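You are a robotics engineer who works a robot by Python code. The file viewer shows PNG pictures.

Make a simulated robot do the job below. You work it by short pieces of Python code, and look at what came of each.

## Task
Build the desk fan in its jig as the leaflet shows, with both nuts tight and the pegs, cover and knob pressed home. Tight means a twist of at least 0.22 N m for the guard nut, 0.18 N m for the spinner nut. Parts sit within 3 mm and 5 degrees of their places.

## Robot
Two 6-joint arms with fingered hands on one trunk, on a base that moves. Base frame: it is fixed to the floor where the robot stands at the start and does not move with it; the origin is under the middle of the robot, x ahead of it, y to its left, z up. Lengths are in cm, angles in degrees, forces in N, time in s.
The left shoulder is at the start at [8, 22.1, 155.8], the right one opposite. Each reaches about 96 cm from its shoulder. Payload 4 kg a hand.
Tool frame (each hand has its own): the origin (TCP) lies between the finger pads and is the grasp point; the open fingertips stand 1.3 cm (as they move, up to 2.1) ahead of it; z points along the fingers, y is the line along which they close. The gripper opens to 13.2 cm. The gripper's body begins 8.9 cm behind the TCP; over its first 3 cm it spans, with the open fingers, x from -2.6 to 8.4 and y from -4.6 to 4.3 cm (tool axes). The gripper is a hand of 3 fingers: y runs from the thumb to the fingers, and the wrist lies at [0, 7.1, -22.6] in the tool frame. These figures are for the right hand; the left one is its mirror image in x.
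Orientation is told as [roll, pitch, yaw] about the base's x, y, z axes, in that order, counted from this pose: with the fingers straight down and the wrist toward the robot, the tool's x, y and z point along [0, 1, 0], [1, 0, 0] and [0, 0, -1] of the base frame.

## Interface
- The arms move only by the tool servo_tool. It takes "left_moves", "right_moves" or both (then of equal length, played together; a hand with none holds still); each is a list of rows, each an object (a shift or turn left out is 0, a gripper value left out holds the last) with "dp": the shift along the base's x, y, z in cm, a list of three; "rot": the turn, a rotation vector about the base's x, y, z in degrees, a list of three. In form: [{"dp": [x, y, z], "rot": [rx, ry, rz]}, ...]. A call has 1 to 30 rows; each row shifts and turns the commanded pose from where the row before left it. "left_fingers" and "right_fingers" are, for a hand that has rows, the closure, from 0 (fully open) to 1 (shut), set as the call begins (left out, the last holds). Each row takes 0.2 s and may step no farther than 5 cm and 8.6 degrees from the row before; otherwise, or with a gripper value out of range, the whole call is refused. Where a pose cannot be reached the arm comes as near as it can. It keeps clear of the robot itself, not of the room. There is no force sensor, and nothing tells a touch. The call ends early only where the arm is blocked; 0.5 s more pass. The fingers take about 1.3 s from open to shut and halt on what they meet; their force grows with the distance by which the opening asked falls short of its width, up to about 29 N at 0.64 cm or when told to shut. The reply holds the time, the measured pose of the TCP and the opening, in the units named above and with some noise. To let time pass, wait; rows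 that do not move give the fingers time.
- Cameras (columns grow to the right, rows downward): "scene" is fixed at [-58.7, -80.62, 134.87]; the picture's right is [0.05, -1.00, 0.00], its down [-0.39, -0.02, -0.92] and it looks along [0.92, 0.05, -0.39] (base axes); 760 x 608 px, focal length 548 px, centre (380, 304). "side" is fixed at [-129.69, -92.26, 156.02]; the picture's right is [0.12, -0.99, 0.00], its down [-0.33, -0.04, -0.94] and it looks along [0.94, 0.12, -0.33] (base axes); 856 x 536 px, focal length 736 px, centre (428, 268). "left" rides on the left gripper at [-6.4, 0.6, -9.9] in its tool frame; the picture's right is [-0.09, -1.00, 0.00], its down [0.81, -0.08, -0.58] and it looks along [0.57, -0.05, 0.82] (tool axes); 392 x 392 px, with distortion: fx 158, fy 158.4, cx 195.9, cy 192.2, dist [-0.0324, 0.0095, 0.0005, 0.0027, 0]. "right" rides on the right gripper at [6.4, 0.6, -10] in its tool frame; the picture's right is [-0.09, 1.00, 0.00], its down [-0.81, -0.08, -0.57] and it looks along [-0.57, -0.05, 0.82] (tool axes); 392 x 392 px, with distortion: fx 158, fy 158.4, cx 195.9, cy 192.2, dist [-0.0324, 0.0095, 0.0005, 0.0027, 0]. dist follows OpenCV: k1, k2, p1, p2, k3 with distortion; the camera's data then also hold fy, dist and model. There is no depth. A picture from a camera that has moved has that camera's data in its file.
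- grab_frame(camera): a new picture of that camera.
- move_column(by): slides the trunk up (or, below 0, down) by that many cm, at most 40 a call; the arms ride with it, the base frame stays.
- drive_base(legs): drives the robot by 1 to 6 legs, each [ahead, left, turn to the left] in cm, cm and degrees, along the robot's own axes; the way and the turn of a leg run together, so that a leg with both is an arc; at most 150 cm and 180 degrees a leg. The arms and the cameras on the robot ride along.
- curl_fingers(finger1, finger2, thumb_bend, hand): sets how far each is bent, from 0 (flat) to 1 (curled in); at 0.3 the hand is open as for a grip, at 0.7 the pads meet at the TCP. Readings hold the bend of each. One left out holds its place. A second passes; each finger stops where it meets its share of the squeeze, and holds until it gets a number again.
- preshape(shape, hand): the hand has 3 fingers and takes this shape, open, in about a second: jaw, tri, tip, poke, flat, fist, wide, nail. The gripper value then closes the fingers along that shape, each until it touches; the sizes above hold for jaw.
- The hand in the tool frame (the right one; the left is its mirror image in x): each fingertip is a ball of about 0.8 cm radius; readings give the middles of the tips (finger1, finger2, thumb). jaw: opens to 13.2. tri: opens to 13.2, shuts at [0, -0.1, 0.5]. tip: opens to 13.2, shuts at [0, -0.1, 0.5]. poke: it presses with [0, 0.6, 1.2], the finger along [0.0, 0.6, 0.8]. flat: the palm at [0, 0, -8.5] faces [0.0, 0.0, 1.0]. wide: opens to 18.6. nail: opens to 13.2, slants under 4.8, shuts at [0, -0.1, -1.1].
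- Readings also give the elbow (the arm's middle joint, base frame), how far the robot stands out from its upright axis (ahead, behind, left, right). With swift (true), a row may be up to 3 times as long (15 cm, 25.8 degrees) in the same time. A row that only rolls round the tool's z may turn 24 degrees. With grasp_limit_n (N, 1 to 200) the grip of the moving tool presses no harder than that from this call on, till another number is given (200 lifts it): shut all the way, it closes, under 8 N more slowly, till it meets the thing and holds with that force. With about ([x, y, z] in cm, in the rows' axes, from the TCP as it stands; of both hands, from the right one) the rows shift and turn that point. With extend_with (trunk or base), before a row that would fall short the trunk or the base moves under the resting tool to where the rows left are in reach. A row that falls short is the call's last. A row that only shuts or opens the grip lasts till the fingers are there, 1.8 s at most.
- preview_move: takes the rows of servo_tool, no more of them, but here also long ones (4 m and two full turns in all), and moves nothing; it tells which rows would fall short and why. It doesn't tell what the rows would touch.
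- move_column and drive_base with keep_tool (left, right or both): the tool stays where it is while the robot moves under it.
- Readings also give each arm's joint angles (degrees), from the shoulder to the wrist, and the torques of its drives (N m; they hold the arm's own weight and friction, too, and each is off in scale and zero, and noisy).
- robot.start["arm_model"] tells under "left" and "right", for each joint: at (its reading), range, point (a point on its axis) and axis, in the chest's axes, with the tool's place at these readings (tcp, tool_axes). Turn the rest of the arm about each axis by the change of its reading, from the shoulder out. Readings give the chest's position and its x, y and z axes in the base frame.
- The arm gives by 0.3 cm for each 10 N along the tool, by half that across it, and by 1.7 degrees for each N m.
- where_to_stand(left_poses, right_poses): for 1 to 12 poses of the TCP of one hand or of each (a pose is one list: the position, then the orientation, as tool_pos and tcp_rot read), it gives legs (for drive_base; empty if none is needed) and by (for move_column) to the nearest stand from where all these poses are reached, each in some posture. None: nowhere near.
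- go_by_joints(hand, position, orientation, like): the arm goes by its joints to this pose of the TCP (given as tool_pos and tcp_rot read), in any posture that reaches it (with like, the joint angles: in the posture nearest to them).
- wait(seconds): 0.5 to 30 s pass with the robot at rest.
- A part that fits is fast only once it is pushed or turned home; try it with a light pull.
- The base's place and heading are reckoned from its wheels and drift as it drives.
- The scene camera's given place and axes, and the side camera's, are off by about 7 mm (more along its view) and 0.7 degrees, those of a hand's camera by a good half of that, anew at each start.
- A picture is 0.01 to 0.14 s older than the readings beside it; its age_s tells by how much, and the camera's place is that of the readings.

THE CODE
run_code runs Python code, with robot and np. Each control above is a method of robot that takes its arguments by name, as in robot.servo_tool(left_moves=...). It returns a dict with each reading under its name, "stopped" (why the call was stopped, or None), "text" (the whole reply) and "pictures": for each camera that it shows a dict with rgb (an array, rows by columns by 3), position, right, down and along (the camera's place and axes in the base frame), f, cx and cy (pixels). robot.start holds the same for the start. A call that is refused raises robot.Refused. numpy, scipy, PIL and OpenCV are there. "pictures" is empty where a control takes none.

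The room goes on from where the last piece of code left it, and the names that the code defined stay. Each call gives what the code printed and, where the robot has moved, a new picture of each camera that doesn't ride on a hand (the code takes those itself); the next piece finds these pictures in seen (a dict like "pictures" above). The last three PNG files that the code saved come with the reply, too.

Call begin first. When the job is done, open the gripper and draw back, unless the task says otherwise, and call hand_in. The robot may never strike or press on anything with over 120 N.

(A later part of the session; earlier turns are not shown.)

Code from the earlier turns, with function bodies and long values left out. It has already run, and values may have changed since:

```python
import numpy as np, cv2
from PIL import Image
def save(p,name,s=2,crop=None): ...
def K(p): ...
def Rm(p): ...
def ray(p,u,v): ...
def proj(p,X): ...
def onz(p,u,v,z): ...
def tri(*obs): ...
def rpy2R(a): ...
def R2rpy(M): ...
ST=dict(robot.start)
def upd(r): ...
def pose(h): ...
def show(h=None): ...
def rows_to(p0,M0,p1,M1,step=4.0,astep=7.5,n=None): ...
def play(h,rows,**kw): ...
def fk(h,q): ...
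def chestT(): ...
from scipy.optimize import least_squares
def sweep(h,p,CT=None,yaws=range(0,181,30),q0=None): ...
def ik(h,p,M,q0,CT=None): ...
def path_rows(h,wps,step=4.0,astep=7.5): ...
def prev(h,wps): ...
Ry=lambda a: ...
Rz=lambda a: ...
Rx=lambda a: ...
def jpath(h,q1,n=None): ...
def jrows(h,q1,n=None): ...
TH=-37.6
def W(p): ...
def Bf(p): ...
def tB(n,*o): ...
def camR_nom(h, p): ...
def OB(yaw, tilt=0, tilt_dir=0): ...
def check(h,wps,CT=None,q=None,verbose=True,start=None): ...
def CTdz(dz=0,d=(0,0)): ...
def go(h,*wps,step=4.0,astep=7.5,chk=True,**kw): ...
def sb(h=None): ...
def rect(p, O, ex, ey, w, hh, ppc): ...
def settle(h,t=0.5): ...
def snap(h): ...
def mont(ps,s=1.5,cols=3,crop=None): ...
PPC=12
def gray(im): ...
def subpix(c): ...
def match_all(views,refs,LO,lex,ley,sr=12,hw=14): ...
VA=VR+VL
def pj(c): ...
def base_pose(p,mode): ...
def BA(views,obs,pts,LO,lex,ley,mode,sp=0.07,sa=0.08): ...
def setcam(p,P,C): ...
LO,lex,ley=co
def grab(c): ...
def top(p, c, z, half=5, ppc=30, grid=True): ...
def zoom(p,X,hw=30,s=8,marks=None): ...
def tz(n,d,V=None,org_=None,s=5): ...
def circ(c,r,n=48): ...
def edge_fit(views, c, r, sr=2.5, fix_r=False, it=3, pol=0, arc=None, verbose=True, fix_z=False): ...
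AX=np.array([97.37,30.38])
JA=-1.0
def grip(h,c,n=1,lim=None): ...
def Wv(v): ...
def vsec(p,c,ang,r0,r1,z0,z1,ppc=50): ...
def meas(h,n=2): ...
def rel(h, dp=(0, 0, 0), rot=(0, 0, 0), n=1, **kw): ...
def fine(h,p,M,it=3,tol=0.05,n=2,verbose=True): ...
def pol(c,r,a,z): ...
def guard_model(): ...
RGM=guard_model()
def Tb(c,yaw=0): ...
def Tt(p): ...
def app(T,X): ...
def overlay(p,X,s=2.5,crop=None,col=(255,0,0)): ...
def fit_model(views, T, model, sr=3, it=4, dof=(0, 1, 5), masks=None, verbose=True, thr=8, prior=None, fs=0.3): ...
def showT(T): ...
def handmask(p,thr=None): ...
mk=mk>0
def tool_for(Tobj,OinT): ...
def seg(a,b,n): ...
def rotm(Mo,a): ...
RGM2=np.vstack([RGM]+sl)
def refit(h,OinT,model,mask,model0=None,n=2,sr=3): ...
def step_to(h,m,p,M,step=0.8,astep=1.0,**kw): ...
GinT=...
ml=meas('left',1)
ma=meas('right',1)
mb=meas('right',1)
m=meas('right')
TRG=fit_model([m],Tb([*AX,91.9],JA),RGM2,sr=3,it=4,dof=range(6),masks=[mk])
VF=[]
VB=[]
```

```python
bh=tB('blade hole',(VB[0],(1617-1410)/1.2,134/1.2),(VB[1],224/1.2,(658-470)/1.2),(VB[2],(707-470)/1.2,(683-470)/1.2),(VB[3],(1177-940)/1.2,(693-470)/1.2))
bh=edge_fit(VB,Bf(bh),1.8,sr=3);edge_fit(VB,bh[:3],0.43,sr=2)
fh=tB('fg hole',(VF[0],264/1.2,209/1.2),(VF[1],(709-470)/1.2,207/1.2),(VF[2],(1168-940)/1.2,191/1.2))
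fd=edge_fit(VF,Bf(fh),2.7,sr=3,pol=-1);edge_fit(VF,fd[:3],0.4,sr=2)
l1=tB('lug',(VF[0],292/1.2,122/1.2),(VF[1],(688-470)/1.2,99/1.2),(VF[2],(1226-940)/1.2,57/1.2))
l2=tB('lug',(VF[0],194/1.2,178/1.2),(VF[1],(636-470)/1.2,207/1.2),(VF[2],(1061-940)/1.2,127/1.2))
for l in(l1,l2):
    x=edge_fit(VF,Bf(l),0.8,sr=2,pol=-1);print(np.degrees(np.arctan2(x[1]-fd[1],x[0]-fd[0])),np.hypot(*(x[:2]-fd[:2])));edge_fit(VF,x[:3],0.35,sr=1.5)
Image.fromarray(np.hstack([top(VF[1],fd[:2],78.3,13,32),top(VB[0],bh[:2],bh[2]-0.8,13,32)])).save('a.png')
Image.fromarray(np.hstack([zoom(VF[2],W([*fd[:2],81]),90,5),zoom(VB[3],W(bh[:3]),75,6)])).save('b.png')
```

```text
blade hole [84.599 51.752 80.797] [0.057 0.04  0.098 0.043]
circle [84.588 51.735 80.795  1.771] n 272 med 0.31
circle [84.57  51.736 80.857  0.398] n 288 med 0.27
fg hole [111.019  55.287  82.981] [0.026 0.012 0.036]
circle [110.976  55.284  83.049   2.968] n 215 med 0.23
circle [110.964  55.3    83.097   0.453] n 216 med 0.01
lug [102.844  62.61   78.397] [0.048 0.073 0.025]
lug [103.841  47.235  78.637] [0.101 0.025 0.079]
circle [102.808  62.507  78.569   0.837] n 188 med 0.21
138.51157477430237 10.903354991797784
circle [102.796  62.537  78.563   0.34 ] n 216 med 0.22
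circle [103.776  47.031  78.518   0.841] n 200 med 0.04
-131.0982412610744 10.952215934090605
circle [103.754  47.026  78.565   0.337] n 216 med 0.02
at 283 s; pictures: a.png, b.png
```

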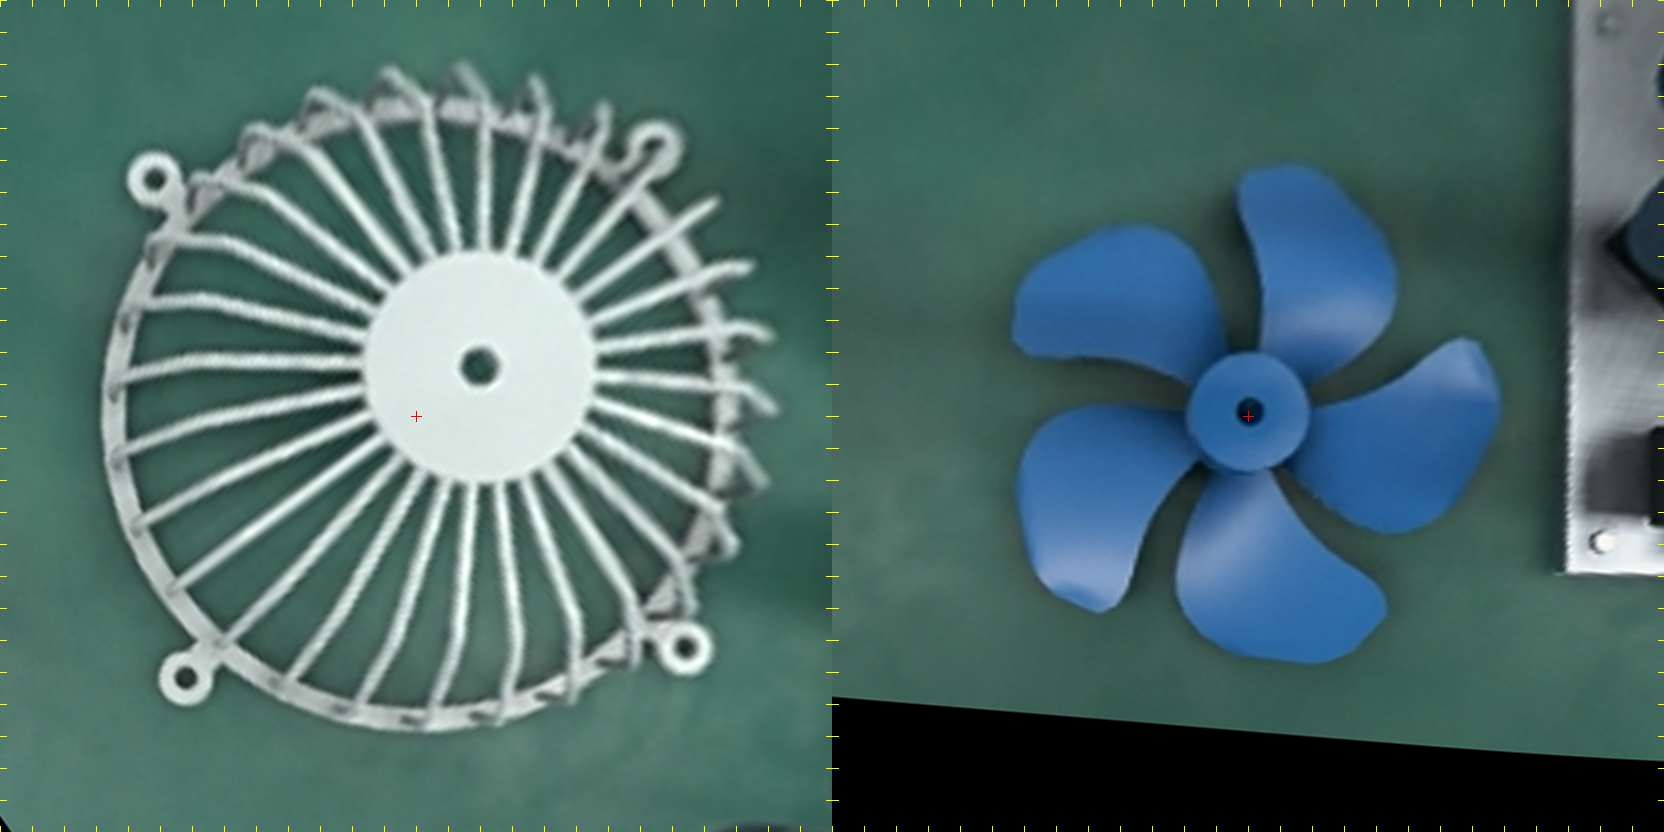

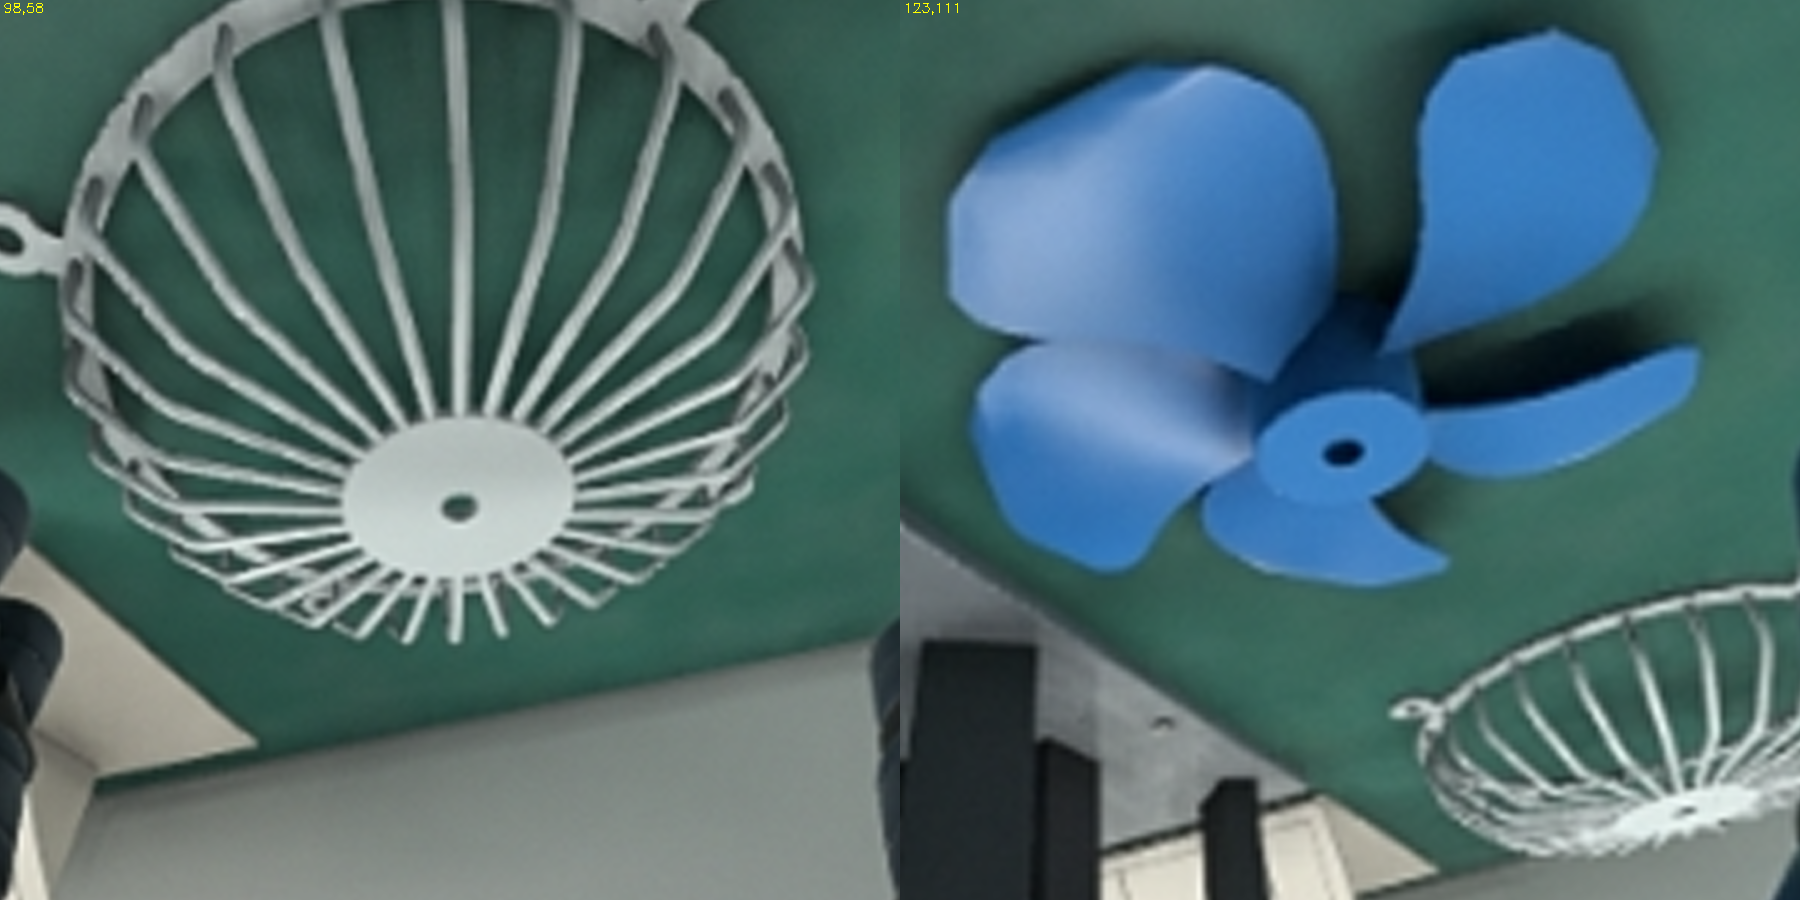

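```python
BL0=np.array([84.58,51.735,80.8]);FG0=np.array([110.97,55.29,83.07])
OFF=np.zeros(3);TH0=TH
def W(p): return Rz(TH)@np.array(p,float)+OFF
def Bf(p): return Rz(-TH)@(np.array(p,float)-OFF)
def Wv(v): return Rz(TH)@np.array(v,float)
LOb=Bf(LO);lexb=Rz(-TH)@lex;leyb=Rz(-TH)@ley
REF=[cv2.GaussianBlur(gray(rect(VA[i],LO,lex,ley,42,31,PPC)),(0,0),1.3) for i in(0,1)]
TPL=[]
for ri,(x0,x1) in[(0,(14,42)),(1,(0,22))]:
    ref=REF[ri];mask=np.zeros(ref.shape,np.uint8);mask[16:-20,max(16,int(x0*PPC)):min(ref.shape[1]-16,int(x1*PPC))]=1
    dark=(cv2.blur(ref,(15,15))<70).astype(np.uint8);mask[cv2.dilate(dark,np.ones((41,41),np.uint8))>0]=0
    for x,y in cv2.goodFeaturesToTrack(ref,70,0.03,14,mask=mask,blockSize=11)[:,0].astype(int):
        TPL.append((x,y,ref[y-14:y+15,x-14:x+15].copy()))
def leaf_obs(p,sr):
    pad=5;n=pad*PPC
    O=W(LOb-pad*lexb-pad*leyb);im=cv2.GaussianBlur(gray(rect(p,O,Wv(lexb),Wv(leyb),42+2*pad,31+2*pad,PPC)),(0,0),1.3);out=[]
    for x,y,t in TPL:
        a,b=x+n,y+n
        if a-14-sr<0 or b-14-sr<0 or a+15+sr>im.shape[1] or b+15+sr>im.shape[0]:continue
        s=subpix(cv2.matchTemplate(im[b-14-sr:b+15+sr,a-14-sr:a+15+sr],t,cv2.TM_CCOEFF_NORMED))
        if s and s[2]>0.9:
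            uv=proj(p,W(LOb+lexb*(x+s[0]-sr)/PPC+leyb*(y+s[1]-sr)/PPC))[0]
            out.append(np.r_[LOb+lexb*x/PPC+leyb*y/PPC,uv])
    return np.array(out).reshape(-1,5)
def reloc(views,apply=True,srs=(40,12,6)):
    global TH,OFF
    old=(TH,OFF.copy());c=np.array([*AX,92.]);w0=W(c)
    for sr in srs:
        ob=[leaf_obs(p,sr) for p in views];cw=W(c)
        def f(x):
            return np.concatenate([(proj(p,(o[:,:3]-c)@Rz(TH+x[3]).T+cw+x[:3])-o[:,3:]).ravel() for p,o in zip(views,ob) if len(o)]+[[x[2]*3]])
        s=least_squares(f,np.zeros(4),loss='cauchy',f_scale=max(0.3,sr/15))
        TH+=s.x[3];OFF=cw+s.x[:3]-Rz(TH)@c
    print('reloc n',[len(o) for o in ob],'med',np.median(abs(s.fun)).round(2),'axis shift',Rz(-TH)@(W(c)-w0),'dTH',round(TH-old[0],2))
    if not apply: TH,OFF=old
for i in(2,3,9,14,16,22,24): reloc([VA[i]],False)
mr=meas('right');reloc([mr],False)
def robotB():
    x,y,h=ST['robot x, y, heading'];return Bf([x,y,0])[:2],h-TH
print(robotB())
def drive_to(u,v):
    (u0,v0),h=robotB();d=Rz(-h)@np.array([u-u0,v-v0,0]);upd(robot.drive_base(legs=[[float(d[0]),float(d[1]),float(-h) if abs(h)>0.7 else 0.0]]));print(robotB())
go('right',(W([86,14,101]),OB(120)))
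drive_to(34,-76)
L=meas('left',1);R=meas('right',1);sb()
Image.fromarray(mont([L,R],2.2,2)).save('a.png')
```

```text
reloc n [82] med 0.05 axis shift [-0.002 -0.005  0.002] dTH 0.01
reloc n [44] med 0.06 axis shift [-0.006 -0.001  0.004] dTH -0.01
reloc n [110] med 0.04 axis shift [-0.     0.001 -0.002] dTH -0.01
reloc n [92] med 0.04 axis shift [0.01  0.021 0.001] dTH -0.05
reloc n [79] med 0.03 axis shift [-0.005  0.004  0.006] dTH 0.0
reloc n [82] med 0.04 axis shift [-0.005 -0.015  0.002] dTH 0.04
reloc n [92] med 0.04 axis shift [ 0.011  0.008 -0.003] dTH -0.03
reloc n [94] med 0.05 axis shift [ 0.03  -0.14   0.053] dTH -0.04
(array([34.253, 41.928]), -0.29999999999999716)
(array([ 34.188, -75.616]), 0.30000000000000426)
left t 292.4 B [ 85.931 -56.81  100.06 ] rpy [  -0.3   -0.1 -124.6] open 13.17 q [ -13.7    8.2  111.1  -37.5 -100.  -124.6]
right t 292.4 B [  86.381 -102.81   100.93 ] rpy [  0.   -0.4 120.8] open 13.14 q [  -0.5    8.   113.   -33.9  -97.  -131.6]
at 292 s; pictures: scene, side, a.png
```

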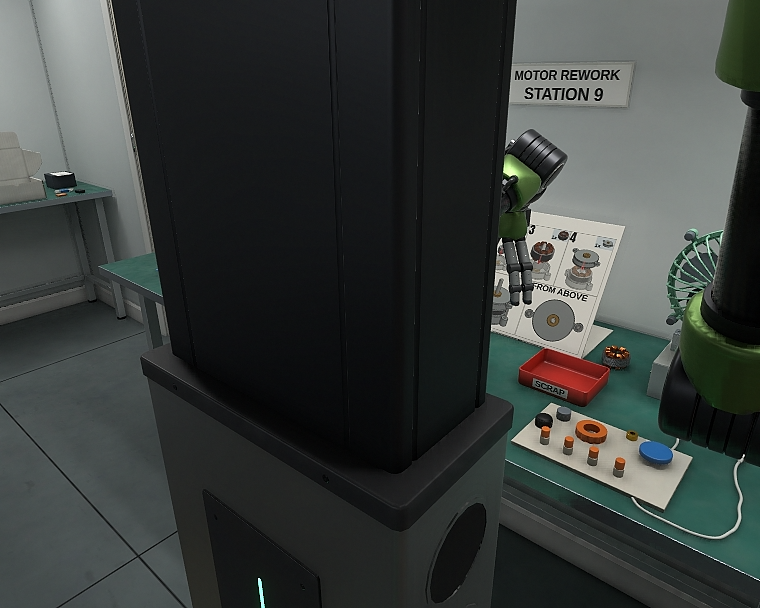

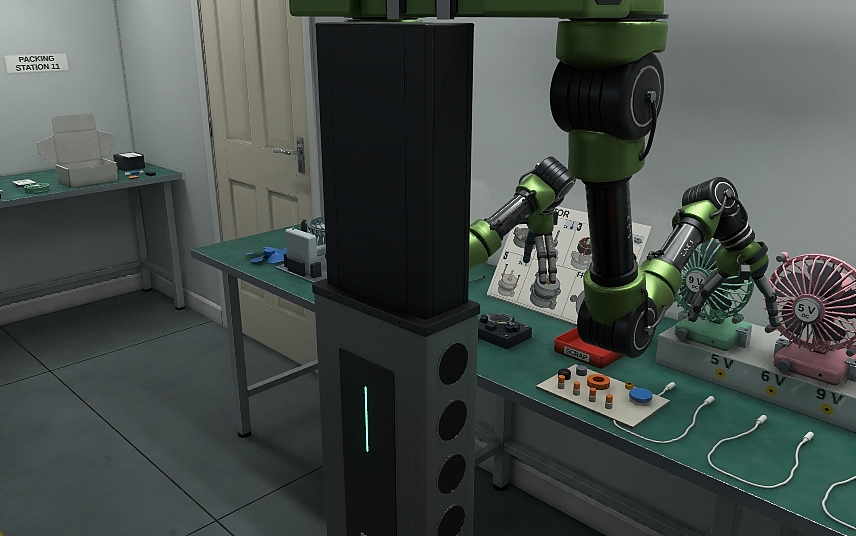

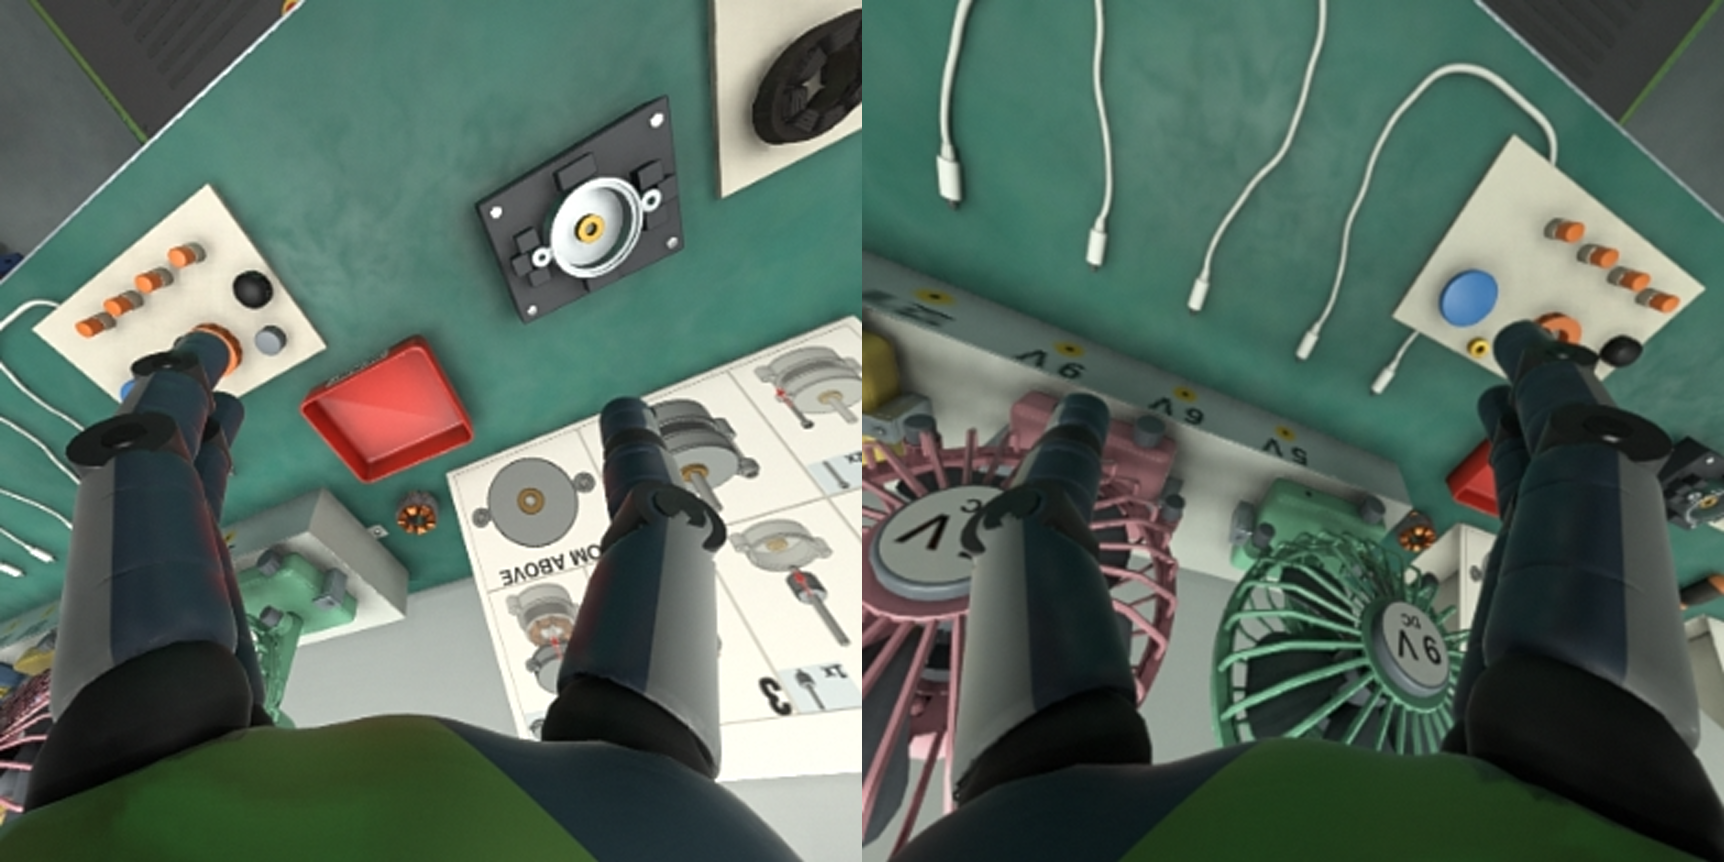

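```python
for i in range(4):
    settle('right');print(ST['right_tool_pos'],ST['right_tcp_rot'],Bf(robot.grab_frame(camera='right')['pictures']['right']['position']))
go('left',(W([82,-50,99]),OB(-125)))
VT=[]
for p,o in [([84,-80,93],(105,0)),([85,-78,88],(95,0)),([82,-72,88],(125,0)),([82,-84,88],(130,0)),([79,-77,86],(100,22))]:
    try:
        go('right',(W(p),OB(*o)));VT.append(meas('right',1));sb('right')
    except RuntimeError: pass
Image.fromarray(mont(VT,1.5,3)).save('a.png')
Image.fromarray(top(VT[0],[82,-79],79.0,16,34)).save('b.png')
```

```text
[5.7, -134.17, 100.92] [0.0, -0.4, 83.2] [  80.722 -105.59   110.83 ]
[5.7, -134.18, 100.92] [0.0, -0.4, 83.2] [  80.728 -105.598  110.83 ]
[5.7, -134.18, 100.92] [0.0, -0.4, 83.2] [  80.728 -105.598  110.83 ]
[5.7, -134.18, 100.92] [0.0, -0.4, 83.2] [  80.722 -105.59   110.83 ]
right t 298.7 B [ 84.209 -80.059  92.95 ] rpy [ -0.1   0.3 105. ] open 13.14 q [ -31.2   13.5   91.8  -42.1 -112.   -87.5]
right t 300.2 B [ 84.93  -77.964  87.91 ] rpy [-0.2  0.  95. ] open 13.14 q [ -32.    17.5   77.9  -37.7 -111.2  -71.7]
right t 302.2 B [ 81.983 -72.055  88.05 ] rpy [  0.3  -0.1 125.1] open 13.14 q [-40.9  14.   83.1 -40.3 -99.5 -90. ]
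right t 303.9 B [ 82.009 -83.988  87.98 ] rpy [ -0.   -0.1 129.9] open 13.14 q [ -28.     2.2   97.6  -39.   -90.2 -105.1]
right t 305.9 B [ 79.088 -77.048  85.98 ] rpy [-21.8   3.8  99.2] open 13.14 q [ -45.2    0.2   93.2  -47.9 -102.5  -53.3]
at 306 s; pictures: scene, side, a.png, b.png
```

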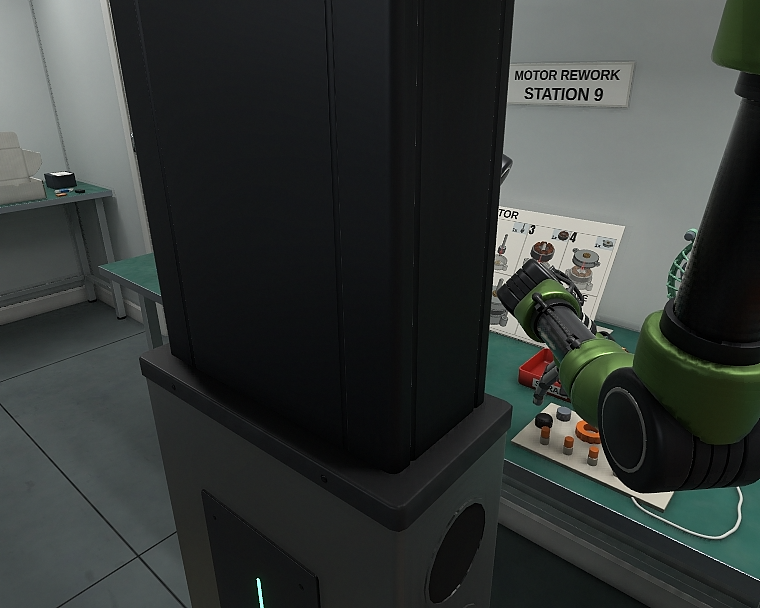

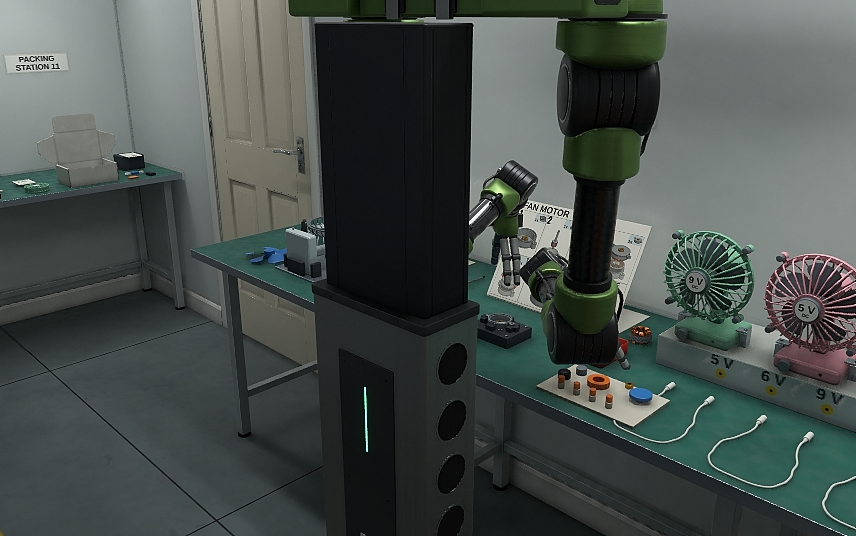

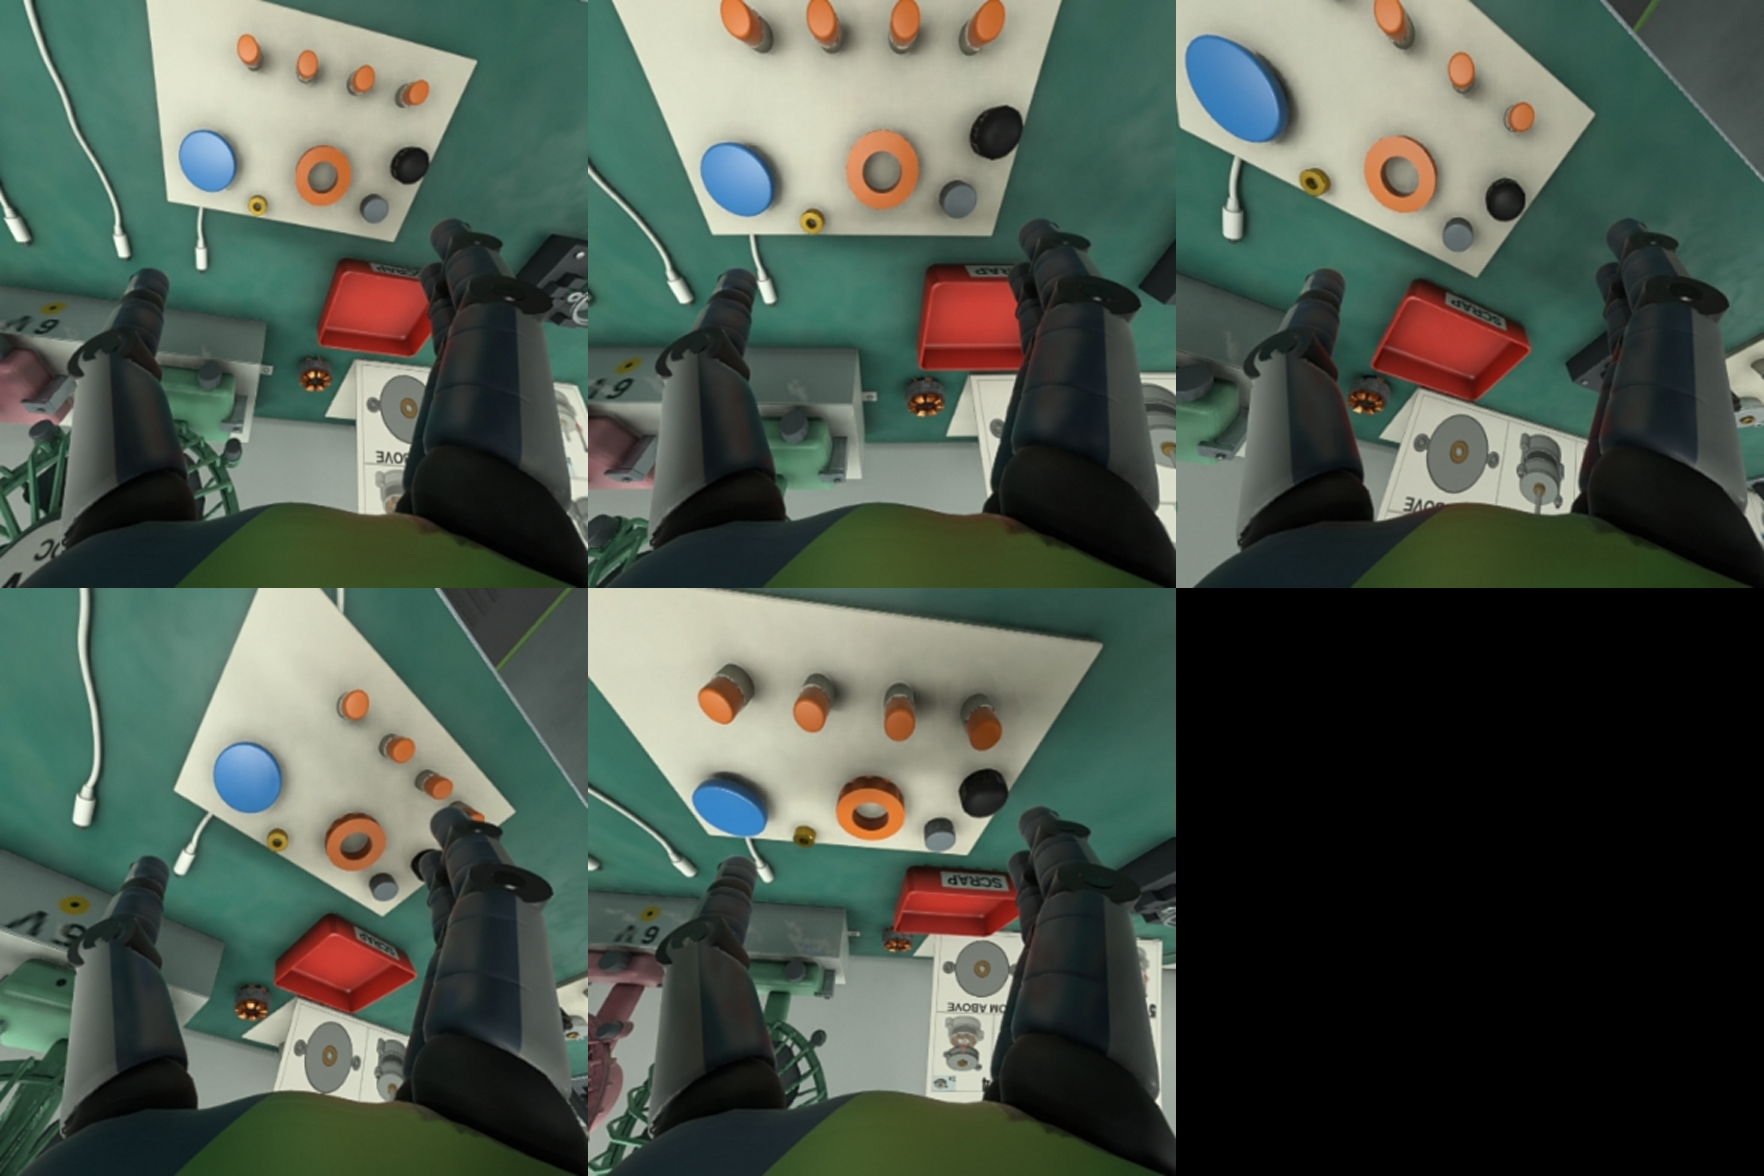

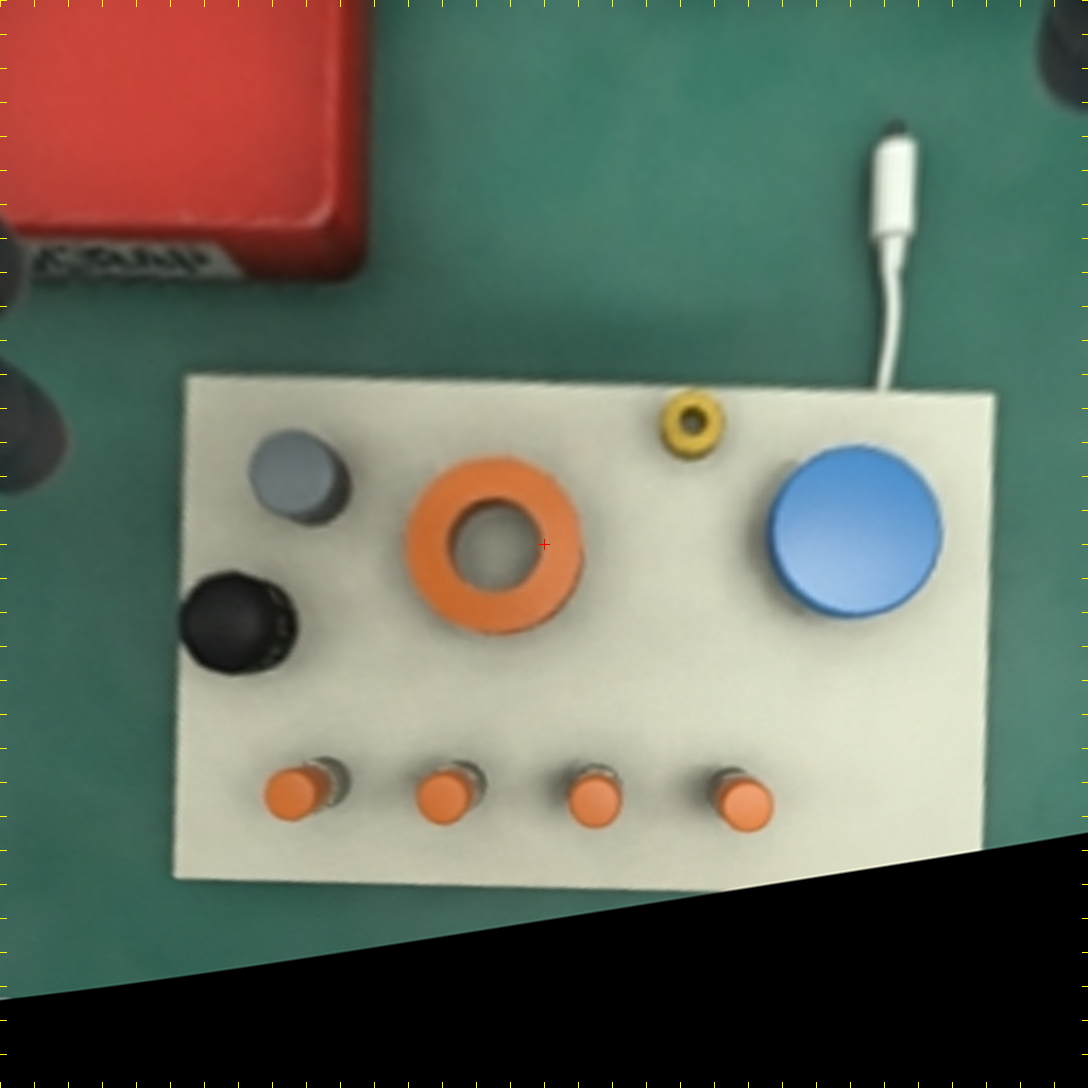

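```python
def mv(i,x,y): return (VT[i],(x-588*(i%3))/1.5,(y-588*(i//3))/1.5)
PT={}
for n,ob,r in [('nut',[(0,323,175),(1,883,170),(2,1400,174),(3,356,843),(4,870,815)],2.45),
 ('spacer',[(0,258,206),(1,812,223),(2,1314,183),(3,277,841),(4,803,840)],0.85),
 ('cover',[(0,207,161),(1,737,180),(2,1233,88),(3,247,777),(4,730,812)],2.3),
 ('knob',[(0,375,210),(1,959,201),(2,1457,238),(3,384,888),(4,940,840)],1.1),
 ('spin',[(0,413,166),(1,1000,133),(2,1506,202),(4,985,800)],1.2),
 ('peg0',[(0,418,92),(1,990,16),(2,1521,118),(4,986,735)],0.65),
 ('peg1',[(0,365,78),(1,907,16),(2,1461,70),(3,440,788),(4,899,725)],0.65),
 ('peg2',[(0,308,63),(1,821,15),(2,1388,14),(3,403,750),(4,809,715)],0.65),
 ('peg3',[(0,247,48),(1,735,15),(3,356,704),(4,718,705)],0.65)]:
    X=tB(n,*[mv(*o) for o in ob]);PT[n]=edge_fit([VT[o[0]] for o in ob],Bf(X),r,sr=2)
edge_fit(VT,PT['nut'][:3],1.3,sr=2);edge_fit(VT,PT['spacer'][:3],0.42,sr=1.5)
cc=[tB('corner',*[mv(*o) for o in ob]) for ob in ([(0,476,61),(2,1595,114),(3,514,811),(4,1103,645)],[(0,394,241),(1,993,236),(2,1478,277),(3,383,917),(4,968,855)],[(0,168,201),(1,712,235),(3,174,790),(4,709,835)])]
S1=seen['scene']
Image.fromarray(mont([zoom(VT[4],W(PT[n][:3]-[0,0,0.6]),30,7) for n in('nut','spacer','spin','knob','cover','peg3')]+[zoom(S1,W(PT[n][:3]-[0,0,0.6]),30,7) for n in('nut','peg0')],1,4)).save('a.png')
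```

```text
nut [ 81.546 -77.675  80.171] [0.036 0.036 0.035 0.083 0.067]
circle [ 81.689 -77.693  80.29    2.447] n 357 med 0.26
spacer [ 85.287 -83.197  79.738] [0.068 0.055 0.111 0.058 0.083]
circle [ 85.304 -83.249  79.833   0.888] n 306 med 0.47
cover [ 81.896 -87.71   80.441] [0.114 0.016 0.144 0.065 0.098]
circle [ 82.084 -87.737  80.449   2.339] n 337 med 0.35
knob [ 83.733 -72.042  80.095] [0.057 0.059 0.089 0.171 0.087]
circle [ 83.675 -72.108  80.437   1.186] n 336 med 0.25
spin [ 79.518 -70.218  80.253] [0.058 0.072 0.038 0.01 ]
circle [ 79.529 -70.294  80.232   1.427] n 224 med 0.38
peg0 [ 74.912 -72.535  81.619] [0.092 0.156 0.093 0.028]
circle [ 74.942 -72.527  81.611   0.671] n 229 med 0.42
peg1 [ 74.813 -76.484  81.486] [0.079 0.12  0.048 0.091 0.065]
circle [ 74.829 -76.523  81.684   0.649] n 315 med 0.26
peg2 [ 74.711 -80.477  81.571] [0.065 0.104 0.053 0.032 0.018]
circle [ 74.744 -80.495  81.682   0.647] n 266 med 0.26
peg3 [ 74.613 -84.503  81.512] [0.066 0.106 0.012 0.101]
circle [ 74.661 -84.567  81.561   0.66 ] n 219 med 0.46
circle [ 81.707 -77.679  80.274   1.316] n 360 med 0.25
circle [ 85.274 -83.243  79.896   0.391] n 354 med 0.24
corner [ 72.108 -67.931  78.726] [0.072 0.075 0.046 0.046]
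corner [ 86.918 -68.282  78.955] [0.07  0.053 0.13  0.064 0.016]
corner [ 86.403 -92.166  78.974] [0.07  0.086 0.081 0.04 ]
at 306 s; pictures: a.png
```

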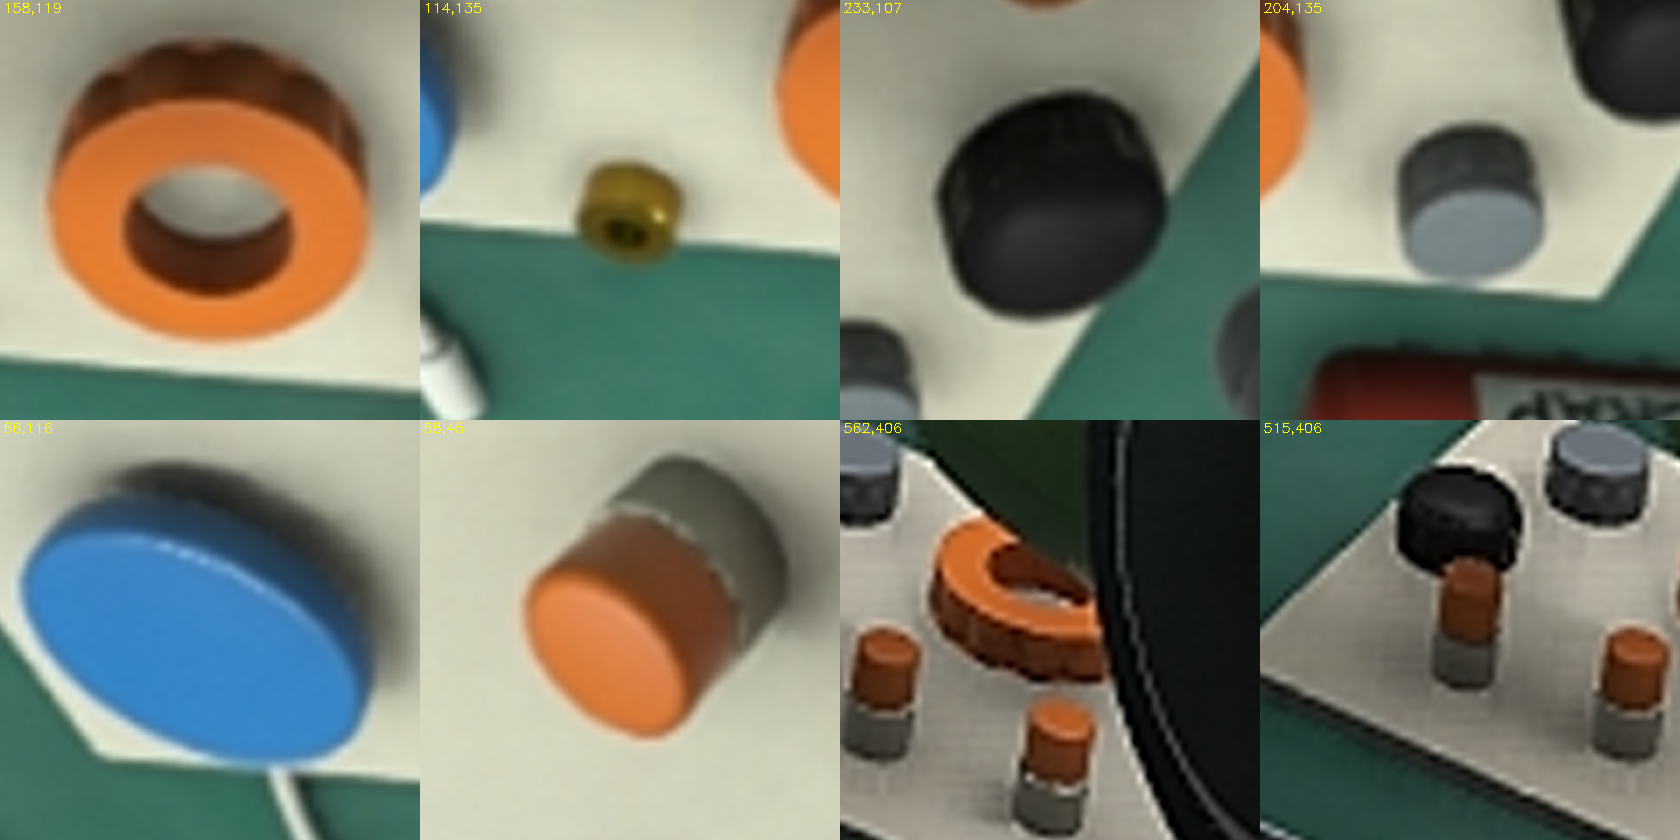

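```python
go('right',(W([80,-84,92]),OB(125,10)),(W([79,-80,90]),OB(150,45,60)))
go('left',(W([86,-64,92]),OB(-125)))
ims=[]
tipsB=lambda h:np.array([Bf(pose(h)[0]+pose(h)[1]@np.array(t)) for t in ST[h+'_fingertips']])
for sh,cs in(('nail',(0.6,0.75,0.88)),('jaw',(0.75,0.88))):
    upd(robot.preshape(shape=sh,hand='left'))
    for c in cs:
        grip('left',c);settle('left');print(sh,c,ST['left_opening'],ST['left_fingertips'],ST['left_bend'])
        p=grab('right');ims.append(zoom(p,pose('left')[0]+[0,0,2],60,5,np.array([W(t) for t in tipsB('left')]))[::-1,::-1])
        if c==0.88: ims.append(zoom(grab('left'),pose('left')[0],60,5,np.array([W(t) for t in tipsB('left')])))
Image.fromarray(mont(ims[:4]+ims[5:],1,3)).save('a.png')
```

```text
nail 0.6 5.28 [[-1.18, 3.38, -0.79], [1.23, 3.45, -0.86], [-0.02, -3.6, -0.78]] [0.57, 0.57, 0.48]
nail 0.75 3.28 [[-1.24, 2.57, -1.1], [1.23, 2.48, -1.07], [0.03, -2.48, -1.22]] [0.65, 0.65, 0.48]
nail 0.88 1.57 [[-1.19, 1.62, -0.98], [1.18, 1.56, -0.94], [-0.02, -1.67, -1.21]] [0.71, 0.71, 0.5]
jaw 0.75 3.42 [[-1.24, 2.5, 0.45], [1.14, 2.5, 0.48], [-0.09, -2.56, 0.36]] [0.6, 0.6, 0.6]
jaw 0.88 1.66 [[-1.22, 1.63, 0.51], [1.23, 1.6, 0.43], [-0.02, -1.71, 0.44]] [0.65, 0.65, 0.65]
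at 323 s; pictures: scene, side, a.png
```

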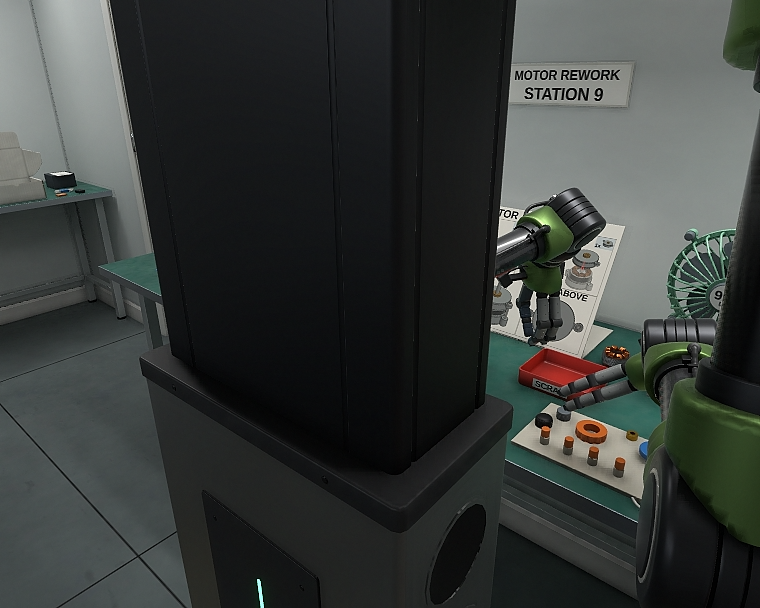

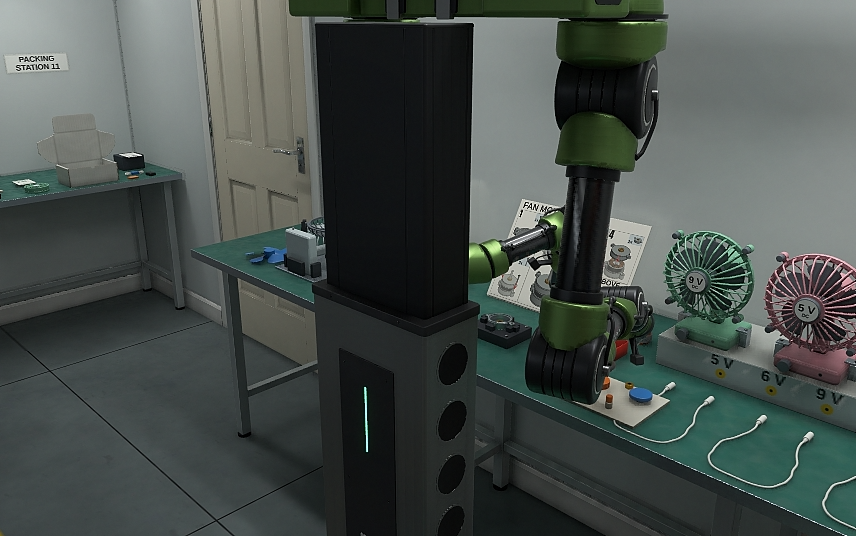

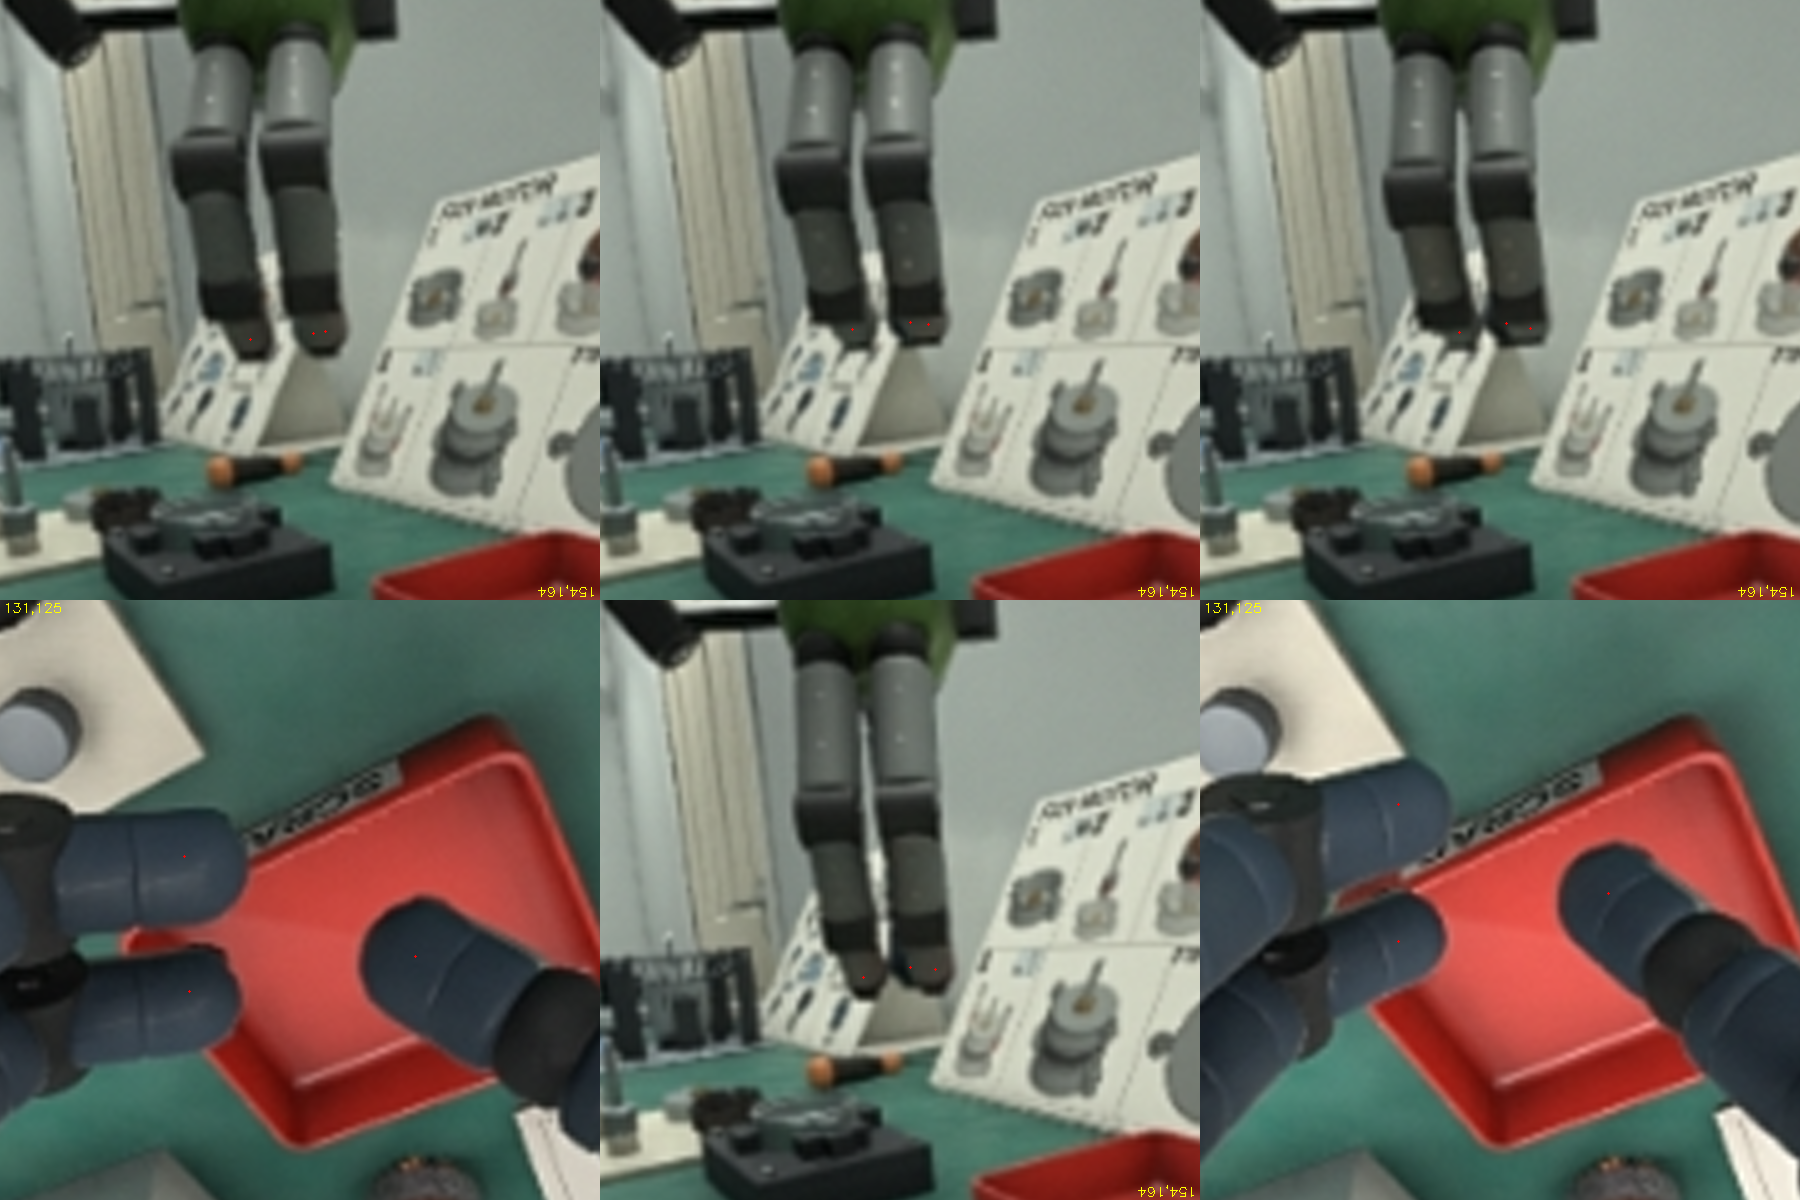

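```python
def circm(r,z=0,n=36,cx=0,cy=0):
    a=np.arange(n)*2*np.pi/n;return np.c_[cx+r*np.cos(a),cy+r*np.sin(a),np.full(n,z),-np.sin(a),np.cos(a),np.zeros(n)]
NUTM=np.vstack([circm(2.447,0,48),circm(1.316,0,36)])
def meas(h,n=1):
    settle(h);return grab(h)
def c_for(w): return 1-w/13.2
def yoff(r):
    # where the centre of a round thing of radius r lies along tool y in the three-ball pinch
    R_=r+0.75;return (R_-np.sqrt(R_**2-1.2**2))/2-0.05
def above(c,r,z,M): return W([c[0],c[1],z])-M@np.array([0,yoff(r),0])
go('right',(W([80,-84,92]),OB(125,10)))
go('left',(W([84,-54,98]),OB(-135)))
M=OB(125);grip('right',c_for(6.3))
go('right',(above(PT['nut'],2.45,84,M),M))
m=fine('right',above(PT['nut'],2.45,83.5,M),M,it=1,n=1)
Tn=fit_model([m],Tb(PT['nut'][:3]),NUTM,dof=(0,1,2));c=showT(Tn)[0]
step_to('right',m,above(c,2.45,80.35,M),M);m0=fine('right',above(c,2.45,80.35,M),M,it=1,n=1)
Tn=fit_model([m0],Tn,NUTM,dof=(0,1,2))
grip('right',1.0,lim=15);m1=meas('right');print(ST['right_opening'],ST['right_fingertips'])
rel('right',[0,0,3],n=4);m2=meas('right');print(ST['right_opening'],ST['right_fingertips'])
NinT=np.linalg.inv(Tt(m0))@Tn
T=fit_model([m2],Tt(m2)@NinT,NUTM,dof=range(6));NinT=np.linalg.inv(Tt(m2))@T;print(NinT[:3,3],NinT[:3,2])
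Image.fromarray(mont([zoom(m,m['tp'],70,4,app(Tt(m)@NinT,NUTM) if m is m2 else None) for m in(m0,m1,m2)],1,3)).save('a.png')
```

```text
fine 1 err [-0.034 -0.057 -0.065] [-0.033  0.137 -0.134]
fit (array([ 81.7 , -77.62,  80.33]), array([0., 0., 0.])) n 83 med 0.04
fine 1 err [ 0.09  -0.01  -0.079] [-0.082  0.134  0.278]
fit (array([ 81.61, -77.72,  80.36]), array([0., 0., 0.])) n 83 med 0.19
4.35 [[1.15, 3.04, 0.55], [-1.15, 2.88, 0.49], [0.04, -2.91, 0.35]]
4.35 [[1.15, 3.04, 0.55], [-1.15, 2.88, 0.49], [0.04, -2.91, 0.35]]
fit (array([ 77.14, -80.06,  91.59]), array([ 2.02,  2.08, 43.96])) n 6 med 0.04
[ 5.149  0.697 -8.265] [-0.044 -0.028 -0.999]
at 338 s; pictures: scene, side, a.png
```

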